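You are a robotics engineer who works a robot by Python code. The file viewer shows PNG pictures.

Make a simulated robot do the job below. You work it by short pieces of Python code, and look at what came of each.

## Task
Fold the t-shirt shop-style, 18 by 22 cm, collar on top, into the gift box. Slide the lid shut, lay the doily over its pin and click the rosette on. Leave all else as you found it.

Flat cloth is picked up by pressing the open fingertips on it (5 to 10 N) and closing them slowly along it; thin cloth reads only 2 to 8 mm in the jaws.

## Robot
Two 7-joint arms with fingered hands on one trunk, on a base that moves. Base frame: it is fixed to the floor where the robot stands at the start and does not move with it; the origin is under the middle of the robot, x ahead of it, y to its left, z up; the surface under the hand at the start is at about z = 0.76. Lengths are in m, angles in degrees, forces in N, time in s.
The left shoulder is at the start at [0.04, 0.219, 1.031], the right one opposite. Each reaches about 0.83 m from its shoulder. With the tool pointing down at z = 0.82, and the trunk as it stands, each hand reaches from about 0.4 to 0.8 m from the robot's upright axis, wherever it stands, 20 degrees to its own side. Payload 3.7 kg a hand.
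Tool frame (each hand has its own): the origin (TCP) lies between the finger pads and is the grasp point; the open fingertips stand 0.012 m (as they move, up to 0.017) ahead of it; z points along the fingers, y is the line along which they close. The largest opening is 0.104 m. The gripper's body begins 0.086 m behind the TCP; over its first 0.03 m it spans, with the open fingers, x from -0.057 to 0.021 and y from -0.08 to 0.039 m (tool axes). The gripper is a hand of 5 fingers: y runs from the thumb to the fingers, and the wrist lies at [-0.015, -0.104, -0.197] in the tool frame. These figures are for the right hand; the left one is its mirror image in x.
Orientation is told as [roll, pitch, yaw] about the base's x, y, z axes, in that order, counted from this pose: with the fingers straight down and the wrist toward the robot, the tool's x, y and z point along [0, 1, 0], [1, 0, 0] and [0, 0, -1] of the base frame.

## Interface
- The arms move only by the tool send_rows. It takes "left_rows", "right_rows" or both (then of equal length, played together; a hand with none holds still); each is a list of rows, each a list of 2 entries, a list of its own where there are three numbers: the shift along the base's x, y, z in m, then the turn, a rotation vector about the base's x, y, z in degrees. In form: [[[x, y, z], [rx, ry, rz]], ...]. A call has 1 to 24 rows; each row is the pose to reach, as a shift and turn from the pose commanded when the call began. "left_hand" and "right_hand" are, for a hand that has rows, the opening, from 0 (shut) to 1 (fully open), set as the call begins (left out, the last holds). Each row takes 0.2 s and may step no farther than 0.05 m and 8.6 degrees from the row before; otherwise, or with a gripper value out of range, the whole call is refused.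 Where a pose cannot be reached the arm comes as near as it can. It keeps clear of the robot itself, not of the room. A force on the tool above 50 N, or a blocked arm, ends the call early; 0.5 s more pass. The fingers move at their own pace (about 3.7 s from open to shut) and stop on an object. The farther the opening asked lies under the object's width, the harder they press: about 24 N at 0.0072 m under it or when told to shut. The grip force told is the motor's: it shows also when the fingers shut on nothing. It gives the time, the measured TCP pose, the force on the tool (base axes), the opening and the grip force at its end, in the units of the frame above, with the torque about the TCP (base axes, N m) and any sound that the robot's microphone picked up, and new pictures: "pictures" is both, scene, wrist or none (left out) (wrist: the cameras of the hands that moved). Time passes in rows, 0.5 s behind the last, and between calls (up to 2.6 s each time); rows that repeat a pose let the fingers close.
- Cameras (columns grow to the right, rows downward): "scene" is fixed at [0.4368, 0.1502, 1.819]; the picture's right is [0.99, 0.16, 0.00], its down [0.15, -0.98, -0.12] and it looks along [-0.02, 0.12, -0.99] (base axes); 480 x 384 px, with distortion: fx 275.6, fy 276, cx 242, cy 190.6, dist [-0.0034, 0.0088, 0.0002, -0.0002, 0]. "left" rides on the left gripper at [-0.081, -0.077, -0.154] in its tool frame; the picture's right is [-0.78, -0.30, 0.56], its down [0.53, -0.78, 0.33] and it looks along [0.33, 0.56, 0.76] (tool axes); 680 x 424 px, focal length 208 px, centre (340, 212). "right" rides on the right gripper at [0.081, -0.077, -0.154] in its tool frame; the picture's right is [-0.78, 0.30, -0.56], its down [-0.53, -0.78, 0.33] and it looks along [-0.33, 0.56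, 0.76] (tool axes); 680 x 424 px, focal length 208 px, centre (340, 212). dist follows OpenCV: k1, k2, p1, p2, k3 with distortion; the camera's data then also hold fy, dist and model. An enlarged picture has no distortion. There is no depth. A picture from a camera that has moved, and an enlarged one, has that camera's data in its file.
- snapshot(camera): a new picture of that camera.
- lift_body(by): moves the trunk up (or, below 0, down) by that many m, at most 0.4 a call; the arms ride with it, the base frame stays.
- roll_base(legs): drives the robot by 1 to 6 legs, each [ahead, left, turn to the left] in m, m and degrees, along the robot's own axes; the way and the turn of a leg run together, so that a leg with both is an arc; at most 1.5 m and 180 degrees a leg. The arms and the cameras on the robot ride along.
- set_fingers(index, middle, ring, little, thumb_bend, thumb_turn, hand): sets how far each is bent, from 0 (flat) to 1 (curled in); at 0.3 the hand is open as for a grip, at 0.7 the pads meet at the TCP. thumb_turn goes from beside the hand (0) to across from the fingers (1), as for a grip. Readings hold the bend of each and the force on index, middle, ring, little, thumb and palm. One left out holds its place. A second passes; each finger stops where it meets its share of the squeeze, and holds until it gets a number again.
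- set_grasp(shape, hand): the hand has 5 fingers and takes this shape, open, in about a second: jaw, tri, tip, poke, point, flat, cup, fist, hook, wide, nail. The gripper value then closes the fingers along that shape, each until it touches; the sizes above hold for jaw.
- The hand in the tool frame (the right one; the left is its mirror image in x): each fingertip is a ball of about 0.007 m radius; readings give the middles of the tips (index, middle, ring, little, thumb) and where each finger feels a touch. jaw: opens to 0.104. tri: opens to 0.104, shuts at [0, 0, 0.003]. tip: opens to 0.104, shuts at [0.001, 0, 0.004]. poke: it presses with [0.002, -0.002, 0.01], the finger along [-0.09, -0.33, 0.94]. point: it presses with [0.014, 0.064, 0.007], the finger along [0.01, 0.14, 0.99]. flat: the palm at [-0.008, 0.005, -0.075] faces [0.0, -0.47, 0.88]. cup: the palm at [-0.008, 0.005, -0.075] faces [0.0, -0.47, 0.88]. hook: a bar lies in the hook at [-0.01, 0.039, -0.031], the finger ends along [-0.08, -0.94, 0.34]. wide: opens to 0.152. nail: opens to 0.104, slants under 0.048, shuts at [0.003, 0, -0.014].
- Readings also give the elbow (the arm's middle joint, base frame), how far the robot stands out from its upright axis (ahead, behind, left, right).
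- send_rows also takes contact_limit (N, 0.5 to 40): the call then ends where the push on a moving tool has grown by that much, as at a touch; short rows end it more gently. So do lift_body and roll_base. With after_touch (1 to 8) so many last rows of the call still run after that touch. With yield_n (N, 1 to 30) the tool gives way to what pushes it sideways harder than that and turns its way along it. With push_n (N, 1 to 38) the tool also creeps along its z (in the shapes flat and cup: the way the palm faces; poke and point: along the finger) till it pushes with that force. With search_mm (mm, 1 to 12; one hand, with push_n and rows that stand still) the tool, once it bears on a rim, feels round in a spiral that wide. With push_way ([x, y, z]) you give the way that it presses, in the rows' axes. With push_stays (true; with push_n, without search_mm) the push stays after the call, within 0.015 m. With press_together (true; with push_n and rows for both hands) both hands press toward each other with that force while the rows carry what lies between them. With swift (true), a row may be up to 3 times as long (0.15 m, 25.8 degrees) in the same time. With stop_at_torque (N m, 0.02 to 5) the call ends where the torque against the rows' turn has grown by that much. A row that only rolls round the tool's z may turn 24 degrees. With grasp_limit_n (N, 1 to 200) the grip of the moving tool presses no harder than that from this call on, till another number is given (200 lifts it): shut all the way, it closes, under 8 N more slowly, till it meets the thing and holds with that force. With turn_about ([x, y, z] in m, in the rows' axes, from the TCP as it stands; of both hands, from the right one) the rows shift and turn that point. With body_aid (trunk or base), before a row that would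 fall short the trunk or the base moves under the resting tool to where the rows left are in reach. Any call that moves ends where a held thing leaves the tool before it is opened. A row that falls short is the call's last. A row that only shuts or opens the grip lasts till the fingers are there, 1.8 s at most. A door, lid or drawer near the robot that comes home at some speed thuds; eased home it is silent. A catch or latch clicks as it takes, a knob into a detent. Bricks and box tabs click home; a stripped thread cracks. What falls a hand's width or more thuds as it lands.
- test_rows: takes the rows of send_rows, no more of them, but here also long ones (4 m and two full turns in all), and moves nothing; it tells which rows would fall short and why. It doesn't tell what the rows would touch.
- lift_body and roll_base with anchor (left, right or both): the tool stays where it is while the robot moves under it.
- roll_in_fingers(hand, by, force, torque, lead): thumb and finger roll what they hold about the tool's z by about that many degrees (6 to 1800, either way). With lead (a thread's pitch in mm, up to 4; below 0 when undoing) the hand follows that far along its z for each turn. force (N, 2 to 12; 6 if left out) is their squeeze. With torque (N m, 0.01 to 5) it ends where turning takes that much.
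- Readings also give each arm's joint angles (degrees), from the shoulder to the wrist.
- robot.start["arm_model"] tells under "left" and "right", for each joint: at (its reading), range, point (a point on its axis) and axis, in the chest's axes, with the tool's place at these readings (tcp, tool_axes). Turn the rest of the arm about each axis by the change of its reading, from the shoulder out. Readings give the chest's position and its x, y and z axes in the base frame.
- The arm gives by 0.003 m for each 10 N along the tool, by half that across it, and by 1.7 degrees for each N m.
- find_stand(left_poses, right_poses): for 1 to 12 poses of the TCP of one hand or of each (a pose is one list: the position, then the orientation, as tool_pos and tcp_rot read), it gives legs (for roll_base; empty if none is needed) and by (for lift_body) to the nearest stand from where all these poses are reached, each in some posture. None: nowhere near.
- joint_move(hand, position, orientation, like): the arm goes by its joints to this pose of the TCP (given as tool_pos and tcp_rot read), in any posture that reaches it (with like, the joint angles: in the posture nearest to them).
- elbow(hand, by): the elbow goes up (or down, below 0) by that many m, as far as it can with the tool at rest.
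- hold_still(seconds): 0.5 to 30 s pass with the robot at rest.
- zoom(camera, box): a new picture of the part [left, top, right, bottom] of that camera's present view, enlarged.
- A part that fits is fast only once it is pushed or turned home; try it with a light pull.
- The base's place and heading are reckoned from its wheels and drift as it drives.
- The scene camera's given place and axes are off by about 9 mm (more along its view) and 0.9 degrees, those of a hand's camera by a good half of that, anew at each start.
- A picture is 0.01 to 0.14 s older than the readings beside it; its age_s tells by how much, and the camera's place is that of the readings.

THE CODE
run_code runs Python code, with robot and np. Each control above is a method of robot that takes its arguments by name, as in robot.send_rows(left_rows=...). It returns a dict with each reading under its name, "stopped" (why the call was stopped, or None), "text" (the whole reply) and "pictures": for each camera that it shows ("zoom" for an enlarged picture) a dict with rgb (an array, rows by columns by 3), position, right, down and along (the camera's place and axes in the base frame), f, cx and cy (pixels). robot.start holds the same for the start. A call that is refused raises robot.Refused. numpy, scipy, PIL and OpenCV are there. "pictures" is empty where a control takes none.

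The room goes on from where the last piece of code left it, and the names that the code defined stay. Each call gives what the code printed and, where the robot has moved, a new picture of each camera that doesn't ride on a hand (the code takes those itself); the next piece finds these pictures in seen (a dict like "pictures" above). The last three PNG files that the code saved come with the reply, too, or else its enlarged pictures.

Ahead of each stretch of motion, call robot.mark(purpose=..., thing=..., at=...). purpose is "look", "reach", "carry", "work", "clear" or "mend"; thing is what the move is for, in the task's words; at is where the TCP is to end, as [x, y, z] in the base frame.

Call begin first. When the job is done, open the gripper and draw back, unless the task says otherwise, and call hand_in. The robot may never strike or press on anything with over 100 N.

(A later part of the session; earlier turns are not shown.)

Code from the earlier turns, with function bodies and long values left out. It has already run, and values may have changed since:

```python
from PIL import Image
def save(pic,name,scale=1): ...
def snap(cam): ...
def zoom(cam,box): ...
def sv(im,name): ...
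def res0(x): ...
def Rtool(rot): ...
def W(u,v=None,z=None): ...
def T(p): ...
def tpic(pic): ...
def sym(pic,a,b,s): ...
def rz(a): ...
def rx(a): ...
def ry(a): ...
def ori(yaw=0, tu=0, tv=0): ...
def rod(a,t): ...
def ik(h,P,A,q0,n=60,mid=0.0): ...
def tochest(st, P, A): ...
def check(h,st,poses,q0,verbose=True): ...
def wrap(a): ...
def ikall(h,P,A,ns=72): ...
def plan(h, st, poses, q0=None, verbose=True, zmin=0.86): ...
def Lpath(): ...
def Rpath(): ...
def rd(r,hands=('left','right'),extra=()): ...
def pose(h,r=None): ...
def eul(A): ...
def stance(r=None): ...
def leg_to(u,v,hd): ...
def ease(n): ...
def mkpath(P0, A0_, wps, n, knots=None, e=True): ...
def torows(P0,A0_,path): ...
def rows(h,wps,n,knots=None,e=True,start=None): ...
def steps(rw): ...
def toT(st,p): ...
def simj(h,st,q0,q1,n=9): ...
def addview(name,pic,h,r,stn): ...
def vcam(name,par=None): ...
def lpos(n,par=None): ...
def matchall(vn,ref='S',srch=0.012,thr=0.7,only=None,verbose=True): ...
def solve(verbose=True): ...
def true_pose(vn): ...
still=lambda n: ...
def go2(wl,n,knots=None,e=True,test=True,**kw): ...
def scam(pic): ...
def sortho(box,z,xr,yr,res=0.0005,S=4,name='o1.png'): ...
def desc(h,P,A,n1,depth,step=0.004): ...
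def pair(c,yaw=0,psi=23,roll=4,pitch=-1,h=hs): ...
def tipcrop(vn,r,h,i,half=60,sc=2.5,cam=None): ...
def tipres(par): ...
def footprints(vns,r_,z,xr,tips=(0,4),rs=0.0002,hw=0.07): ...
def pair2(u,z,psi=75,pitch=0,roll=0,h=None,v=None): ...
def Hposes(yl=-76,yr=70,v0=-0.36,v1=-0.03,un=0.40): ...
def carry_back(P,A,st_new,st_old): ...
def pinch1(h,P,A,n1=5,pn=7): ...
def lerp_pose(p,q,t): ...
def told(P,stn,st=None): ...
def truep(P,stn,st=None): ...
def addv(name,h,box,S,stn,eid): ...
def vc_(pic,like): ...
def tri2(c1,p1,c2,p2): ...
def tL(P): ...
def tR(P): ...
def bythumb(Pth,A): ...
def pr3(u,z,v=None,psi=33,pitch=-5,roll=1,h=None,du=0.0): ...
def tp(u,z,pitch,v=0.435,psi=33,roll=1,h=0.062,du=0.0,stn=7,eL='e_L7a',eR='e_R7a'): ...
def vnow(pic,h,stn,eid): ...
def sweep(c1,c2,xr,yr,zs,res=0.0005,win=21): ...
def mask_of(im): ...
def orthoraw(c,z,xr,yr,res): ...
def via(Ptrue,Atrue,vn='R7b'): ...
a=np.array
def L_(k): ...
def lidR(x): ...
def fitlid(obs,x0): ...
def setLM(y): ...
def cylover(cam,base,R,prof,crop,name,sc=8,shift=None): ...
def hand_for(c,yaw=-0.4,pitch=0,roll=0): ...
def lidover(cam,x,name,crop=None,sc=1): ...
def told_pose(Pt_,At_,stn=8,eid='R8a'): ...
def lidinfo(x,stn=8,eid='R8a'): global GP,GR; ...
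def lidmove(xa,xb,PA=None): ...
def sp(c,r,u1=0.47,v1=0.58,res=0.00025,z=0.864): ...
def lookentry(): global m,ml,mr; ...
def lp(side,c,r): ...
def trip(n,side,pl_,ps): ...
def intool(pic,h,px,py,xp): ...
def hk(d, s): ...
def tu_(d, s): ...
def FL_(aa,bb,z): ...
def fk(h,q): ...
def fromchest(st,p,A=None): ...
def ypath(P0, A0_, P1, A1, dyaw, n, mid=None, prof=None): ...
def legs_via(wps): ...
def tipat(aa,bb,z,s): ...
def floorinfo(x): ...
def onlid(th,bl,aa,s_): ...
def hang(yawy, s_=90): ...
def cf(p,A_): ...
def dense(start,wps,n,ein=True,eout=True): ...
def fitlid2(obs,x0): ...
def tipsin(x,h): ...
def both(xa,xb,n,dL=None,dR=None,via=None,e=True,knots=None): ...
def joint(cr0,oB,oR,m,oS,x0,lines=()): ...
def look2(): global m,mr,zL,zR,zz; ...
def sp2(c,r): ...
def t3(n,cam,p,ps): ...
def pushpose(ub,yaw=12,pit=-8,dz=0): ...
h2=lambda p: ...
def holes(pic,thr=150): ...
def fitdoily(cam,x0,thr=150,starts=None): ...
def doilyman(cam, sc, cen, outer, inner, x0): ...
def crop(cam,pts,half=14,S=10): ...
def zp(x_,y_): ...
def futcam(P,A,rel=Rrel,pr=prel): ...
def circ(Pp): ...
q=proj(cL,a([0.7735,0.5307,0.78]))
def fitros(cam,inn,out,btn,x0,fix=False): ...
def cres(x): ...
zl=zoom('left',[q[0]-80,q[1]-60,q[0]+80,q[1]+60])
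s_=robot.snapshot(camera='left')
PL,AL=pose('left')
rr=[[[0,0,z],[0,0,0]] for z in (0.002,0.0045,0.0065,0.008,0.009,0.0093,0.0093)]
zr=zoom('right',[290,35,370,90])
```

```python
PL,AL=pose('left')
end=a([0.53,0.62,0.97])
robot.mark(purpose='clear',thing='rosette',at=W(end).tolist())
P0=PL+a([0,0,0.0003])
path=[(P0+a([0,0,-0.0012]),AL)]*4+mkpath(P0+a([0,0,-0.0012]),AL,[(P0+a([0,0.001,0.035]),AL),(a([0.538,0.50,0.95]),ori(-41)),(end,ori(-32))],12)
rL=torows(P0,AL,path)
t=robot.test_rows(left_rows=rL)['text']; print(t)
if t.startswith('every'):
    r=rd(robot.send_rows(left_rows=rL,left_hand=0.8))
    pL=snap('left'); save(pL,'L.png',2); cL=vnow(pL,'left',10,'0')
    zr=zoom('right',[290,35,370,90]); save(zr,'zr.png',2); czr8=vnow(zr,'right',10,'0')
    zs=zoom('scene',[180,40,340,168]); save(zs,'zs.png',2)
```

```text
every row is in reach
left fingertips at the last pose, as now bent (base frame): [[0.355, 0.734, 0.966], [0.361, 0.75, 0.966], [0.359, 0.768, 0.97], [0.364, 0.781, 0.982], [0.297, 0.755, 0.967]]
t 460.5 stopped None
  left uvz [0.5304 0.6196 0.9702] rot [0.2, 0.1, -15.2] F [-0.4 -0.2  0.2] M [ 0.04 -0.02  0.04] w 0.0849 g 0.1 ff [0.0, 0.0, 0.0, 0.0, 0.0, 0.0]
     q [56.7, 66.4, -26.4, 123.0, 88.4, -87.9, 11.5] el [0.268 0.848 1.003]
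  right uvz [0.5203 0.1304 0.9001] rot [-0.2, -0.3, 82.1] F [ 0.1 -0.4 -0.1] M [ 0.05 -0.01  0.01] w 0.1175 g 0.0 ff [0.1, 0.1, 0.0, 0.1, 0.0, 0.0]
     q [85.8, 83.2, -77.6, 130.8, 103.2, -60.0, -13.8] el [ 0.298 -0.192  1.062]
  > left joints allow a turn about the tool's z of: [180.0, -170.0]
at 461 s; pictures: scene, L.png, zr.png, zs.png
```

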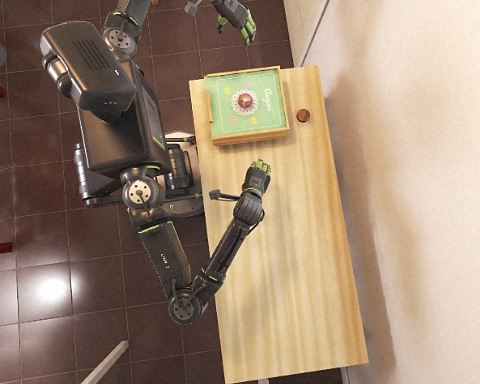

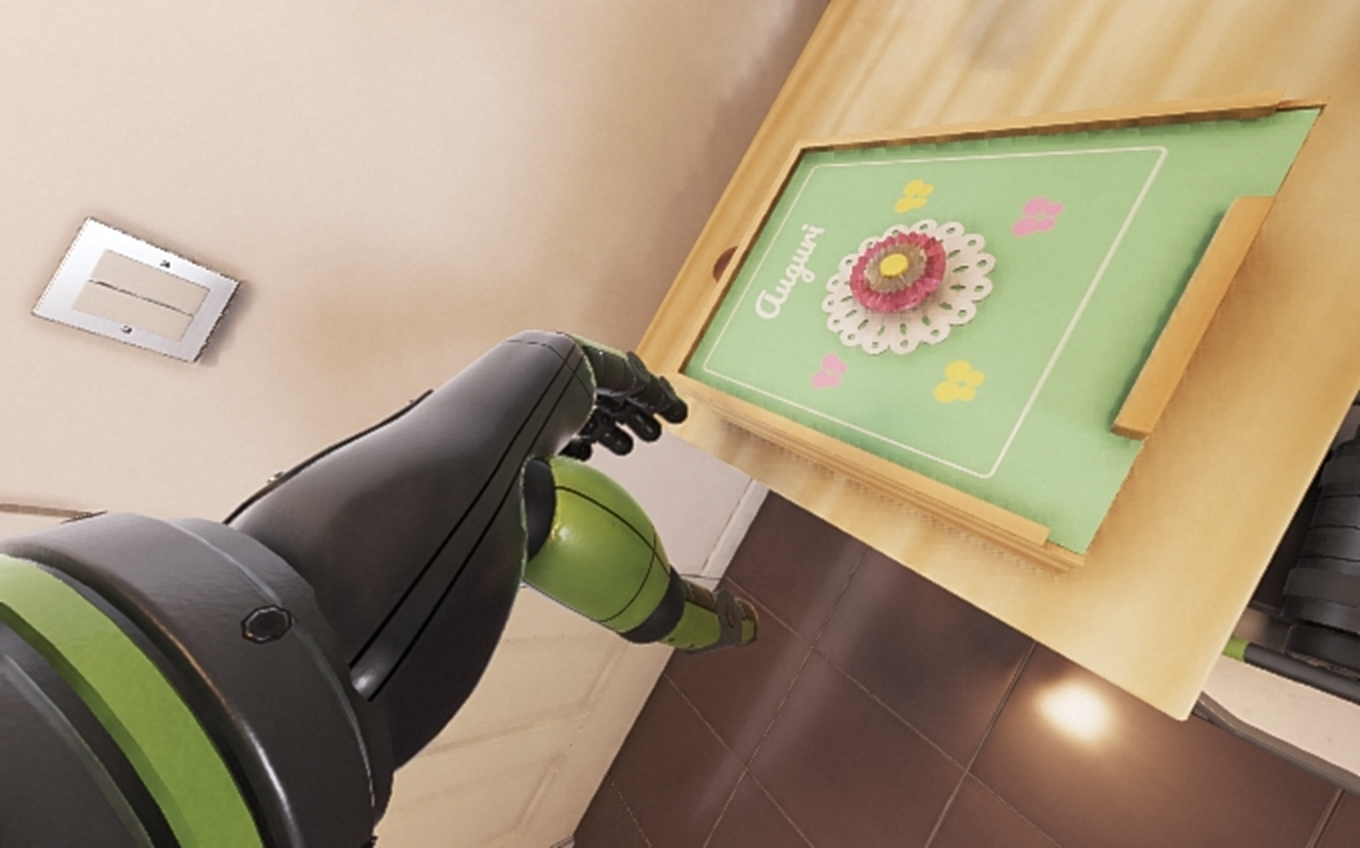

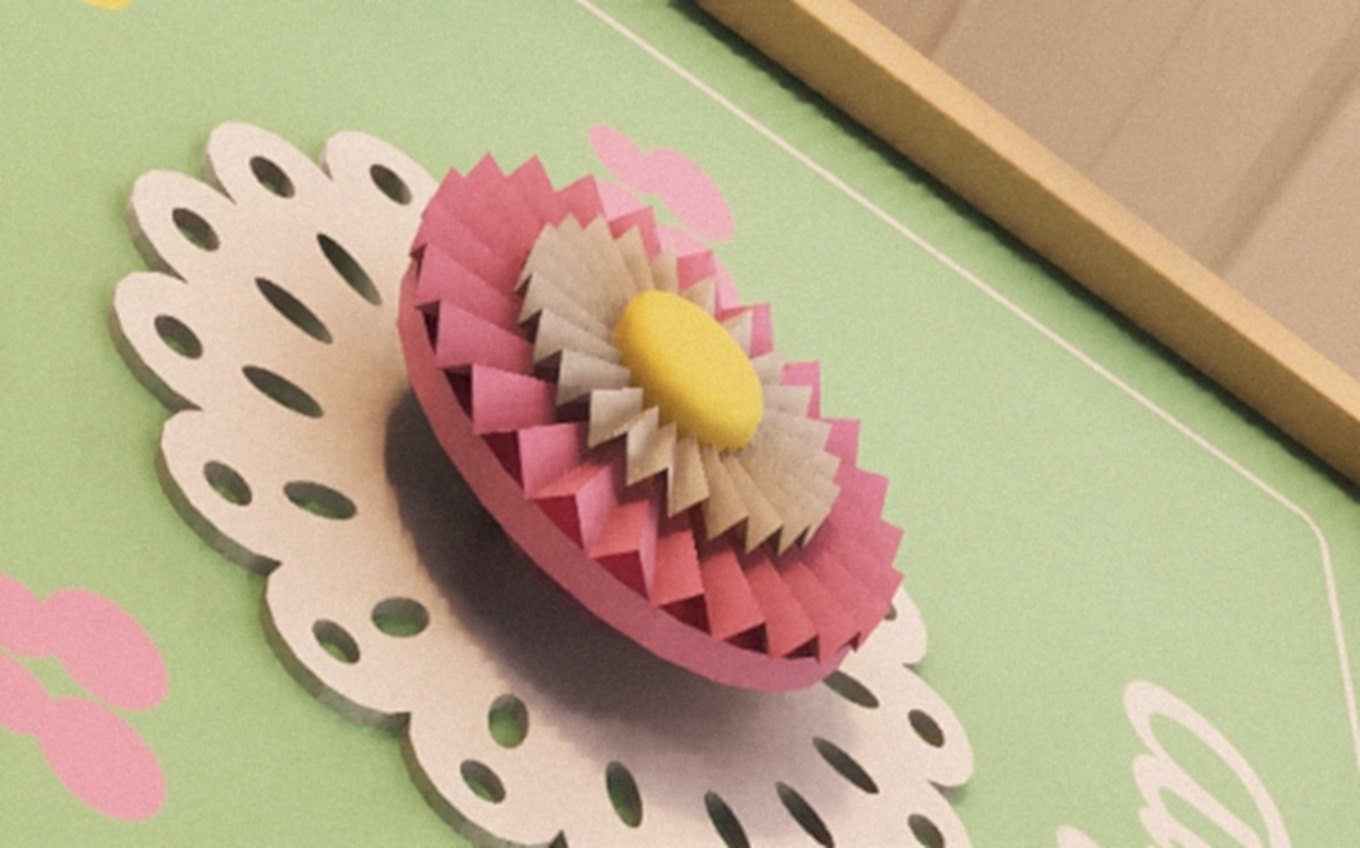

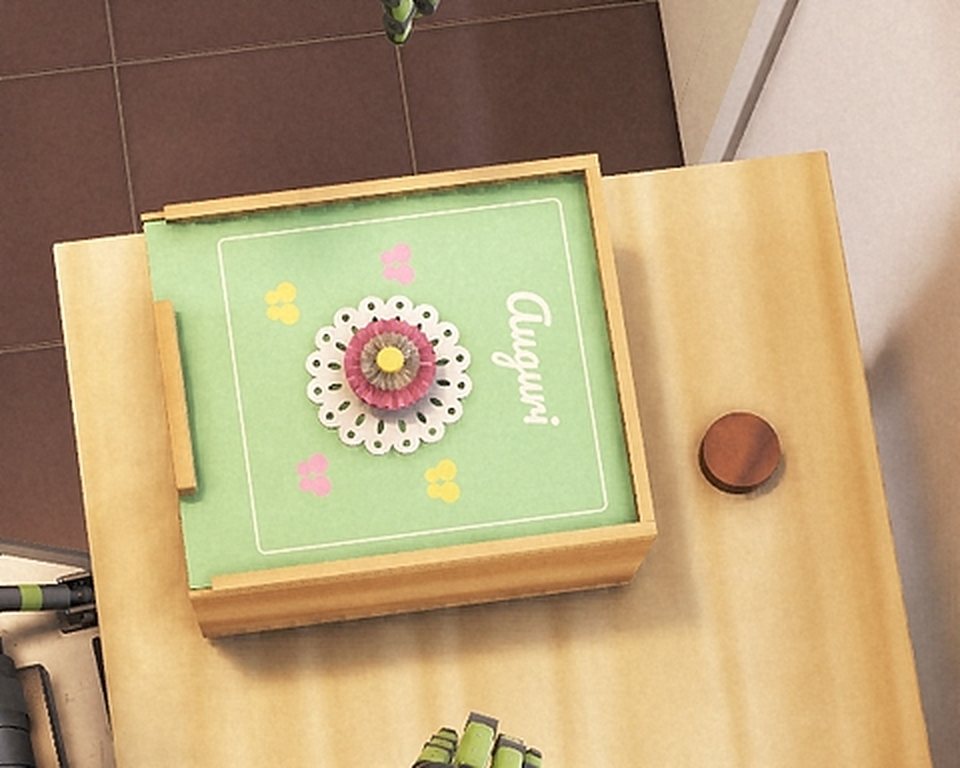

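```python
s0=robot.start['pictures']['scene']['rgb']; s1=snap('scene')['rgb']
sv(np.asarray(Image.fromarray(np.hstack([s0,s1])).resize((1920,768),Image.LANCZOS)),'cmp.png')
z1=zoom('left',[615,35,680,80]); z2=zoom('left',[505,255,570,300]); z3=zoom('left',[335,60,435,200])
sv(np.vstack([np.hstack([z1['rgb'],z2['rgb']]),np.hstack([z3['rgb'],zoom('right',[195,60,260,105])['rgb']])]),'lid.png')
```

```text
at 461 s; pictures: cmp.png, lid.png
```

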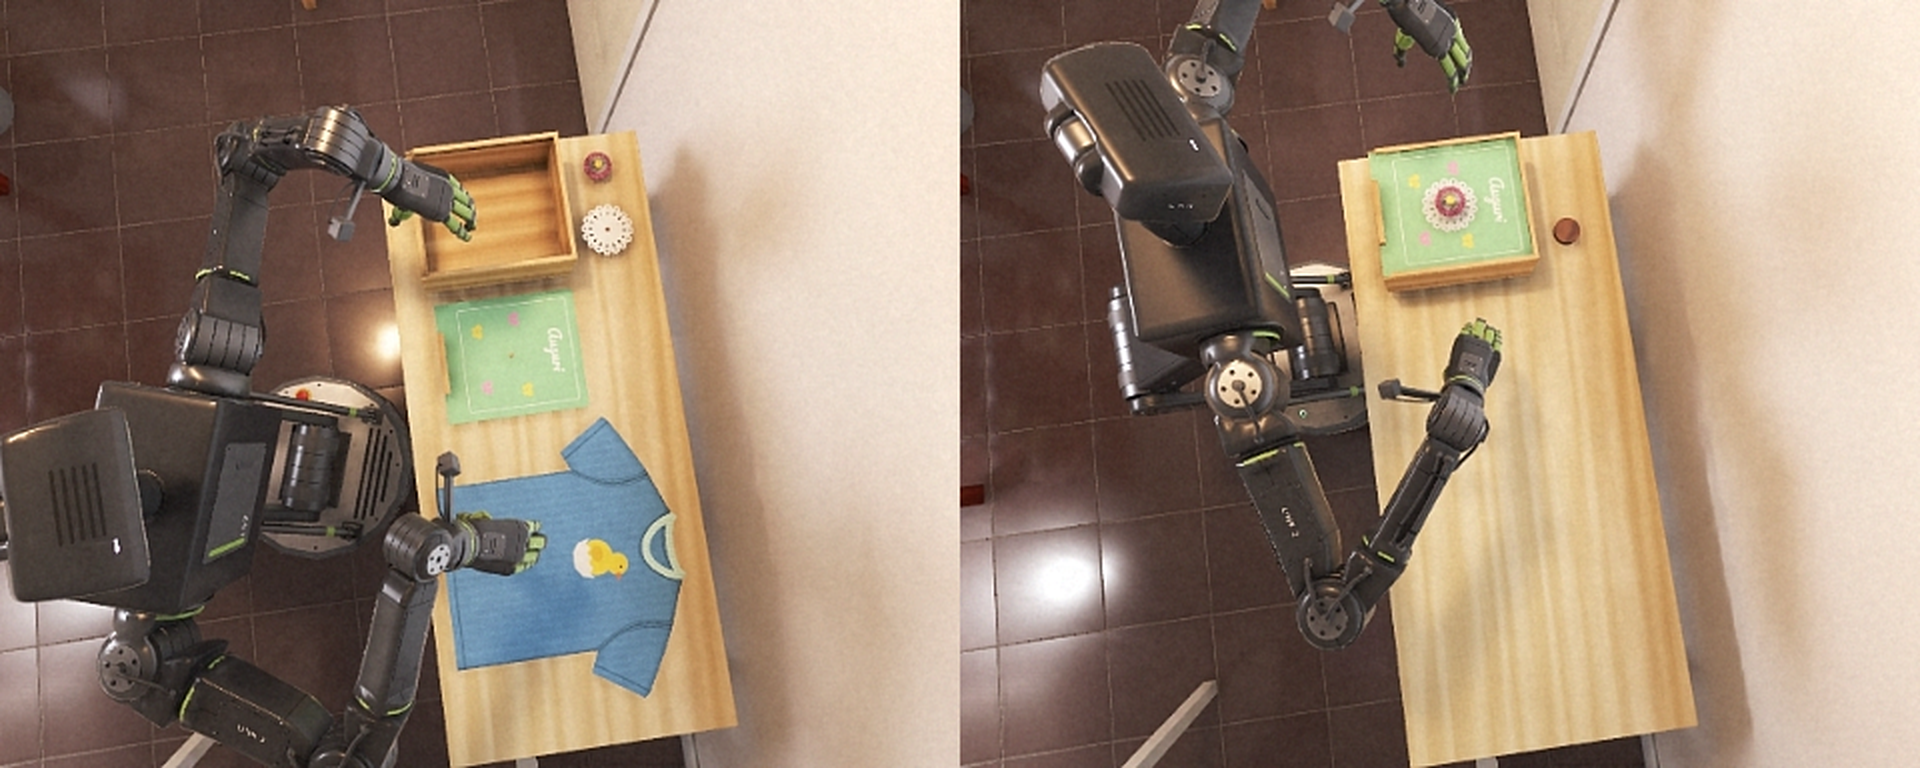

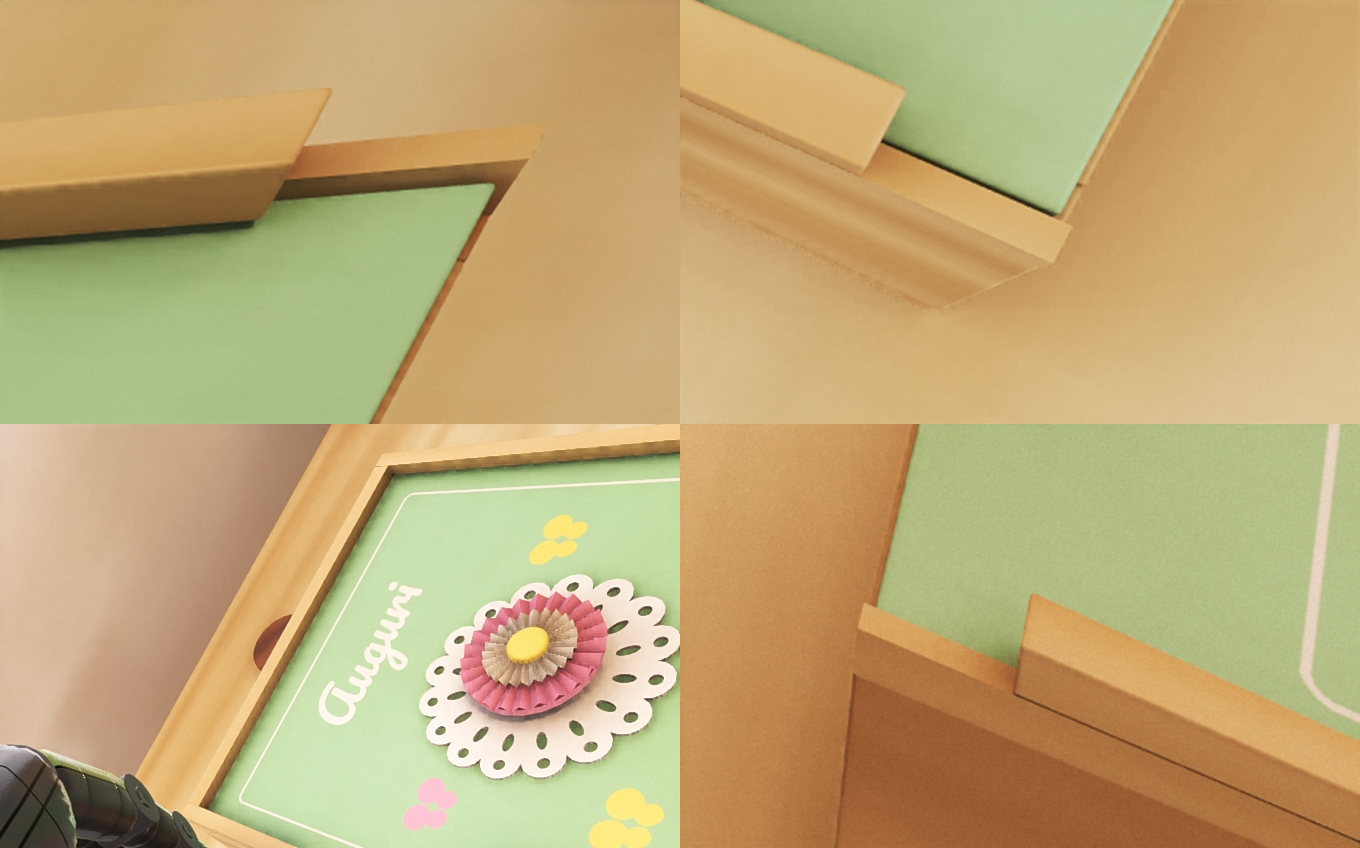

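Request:
hand_in()

```text
Handed in.
```

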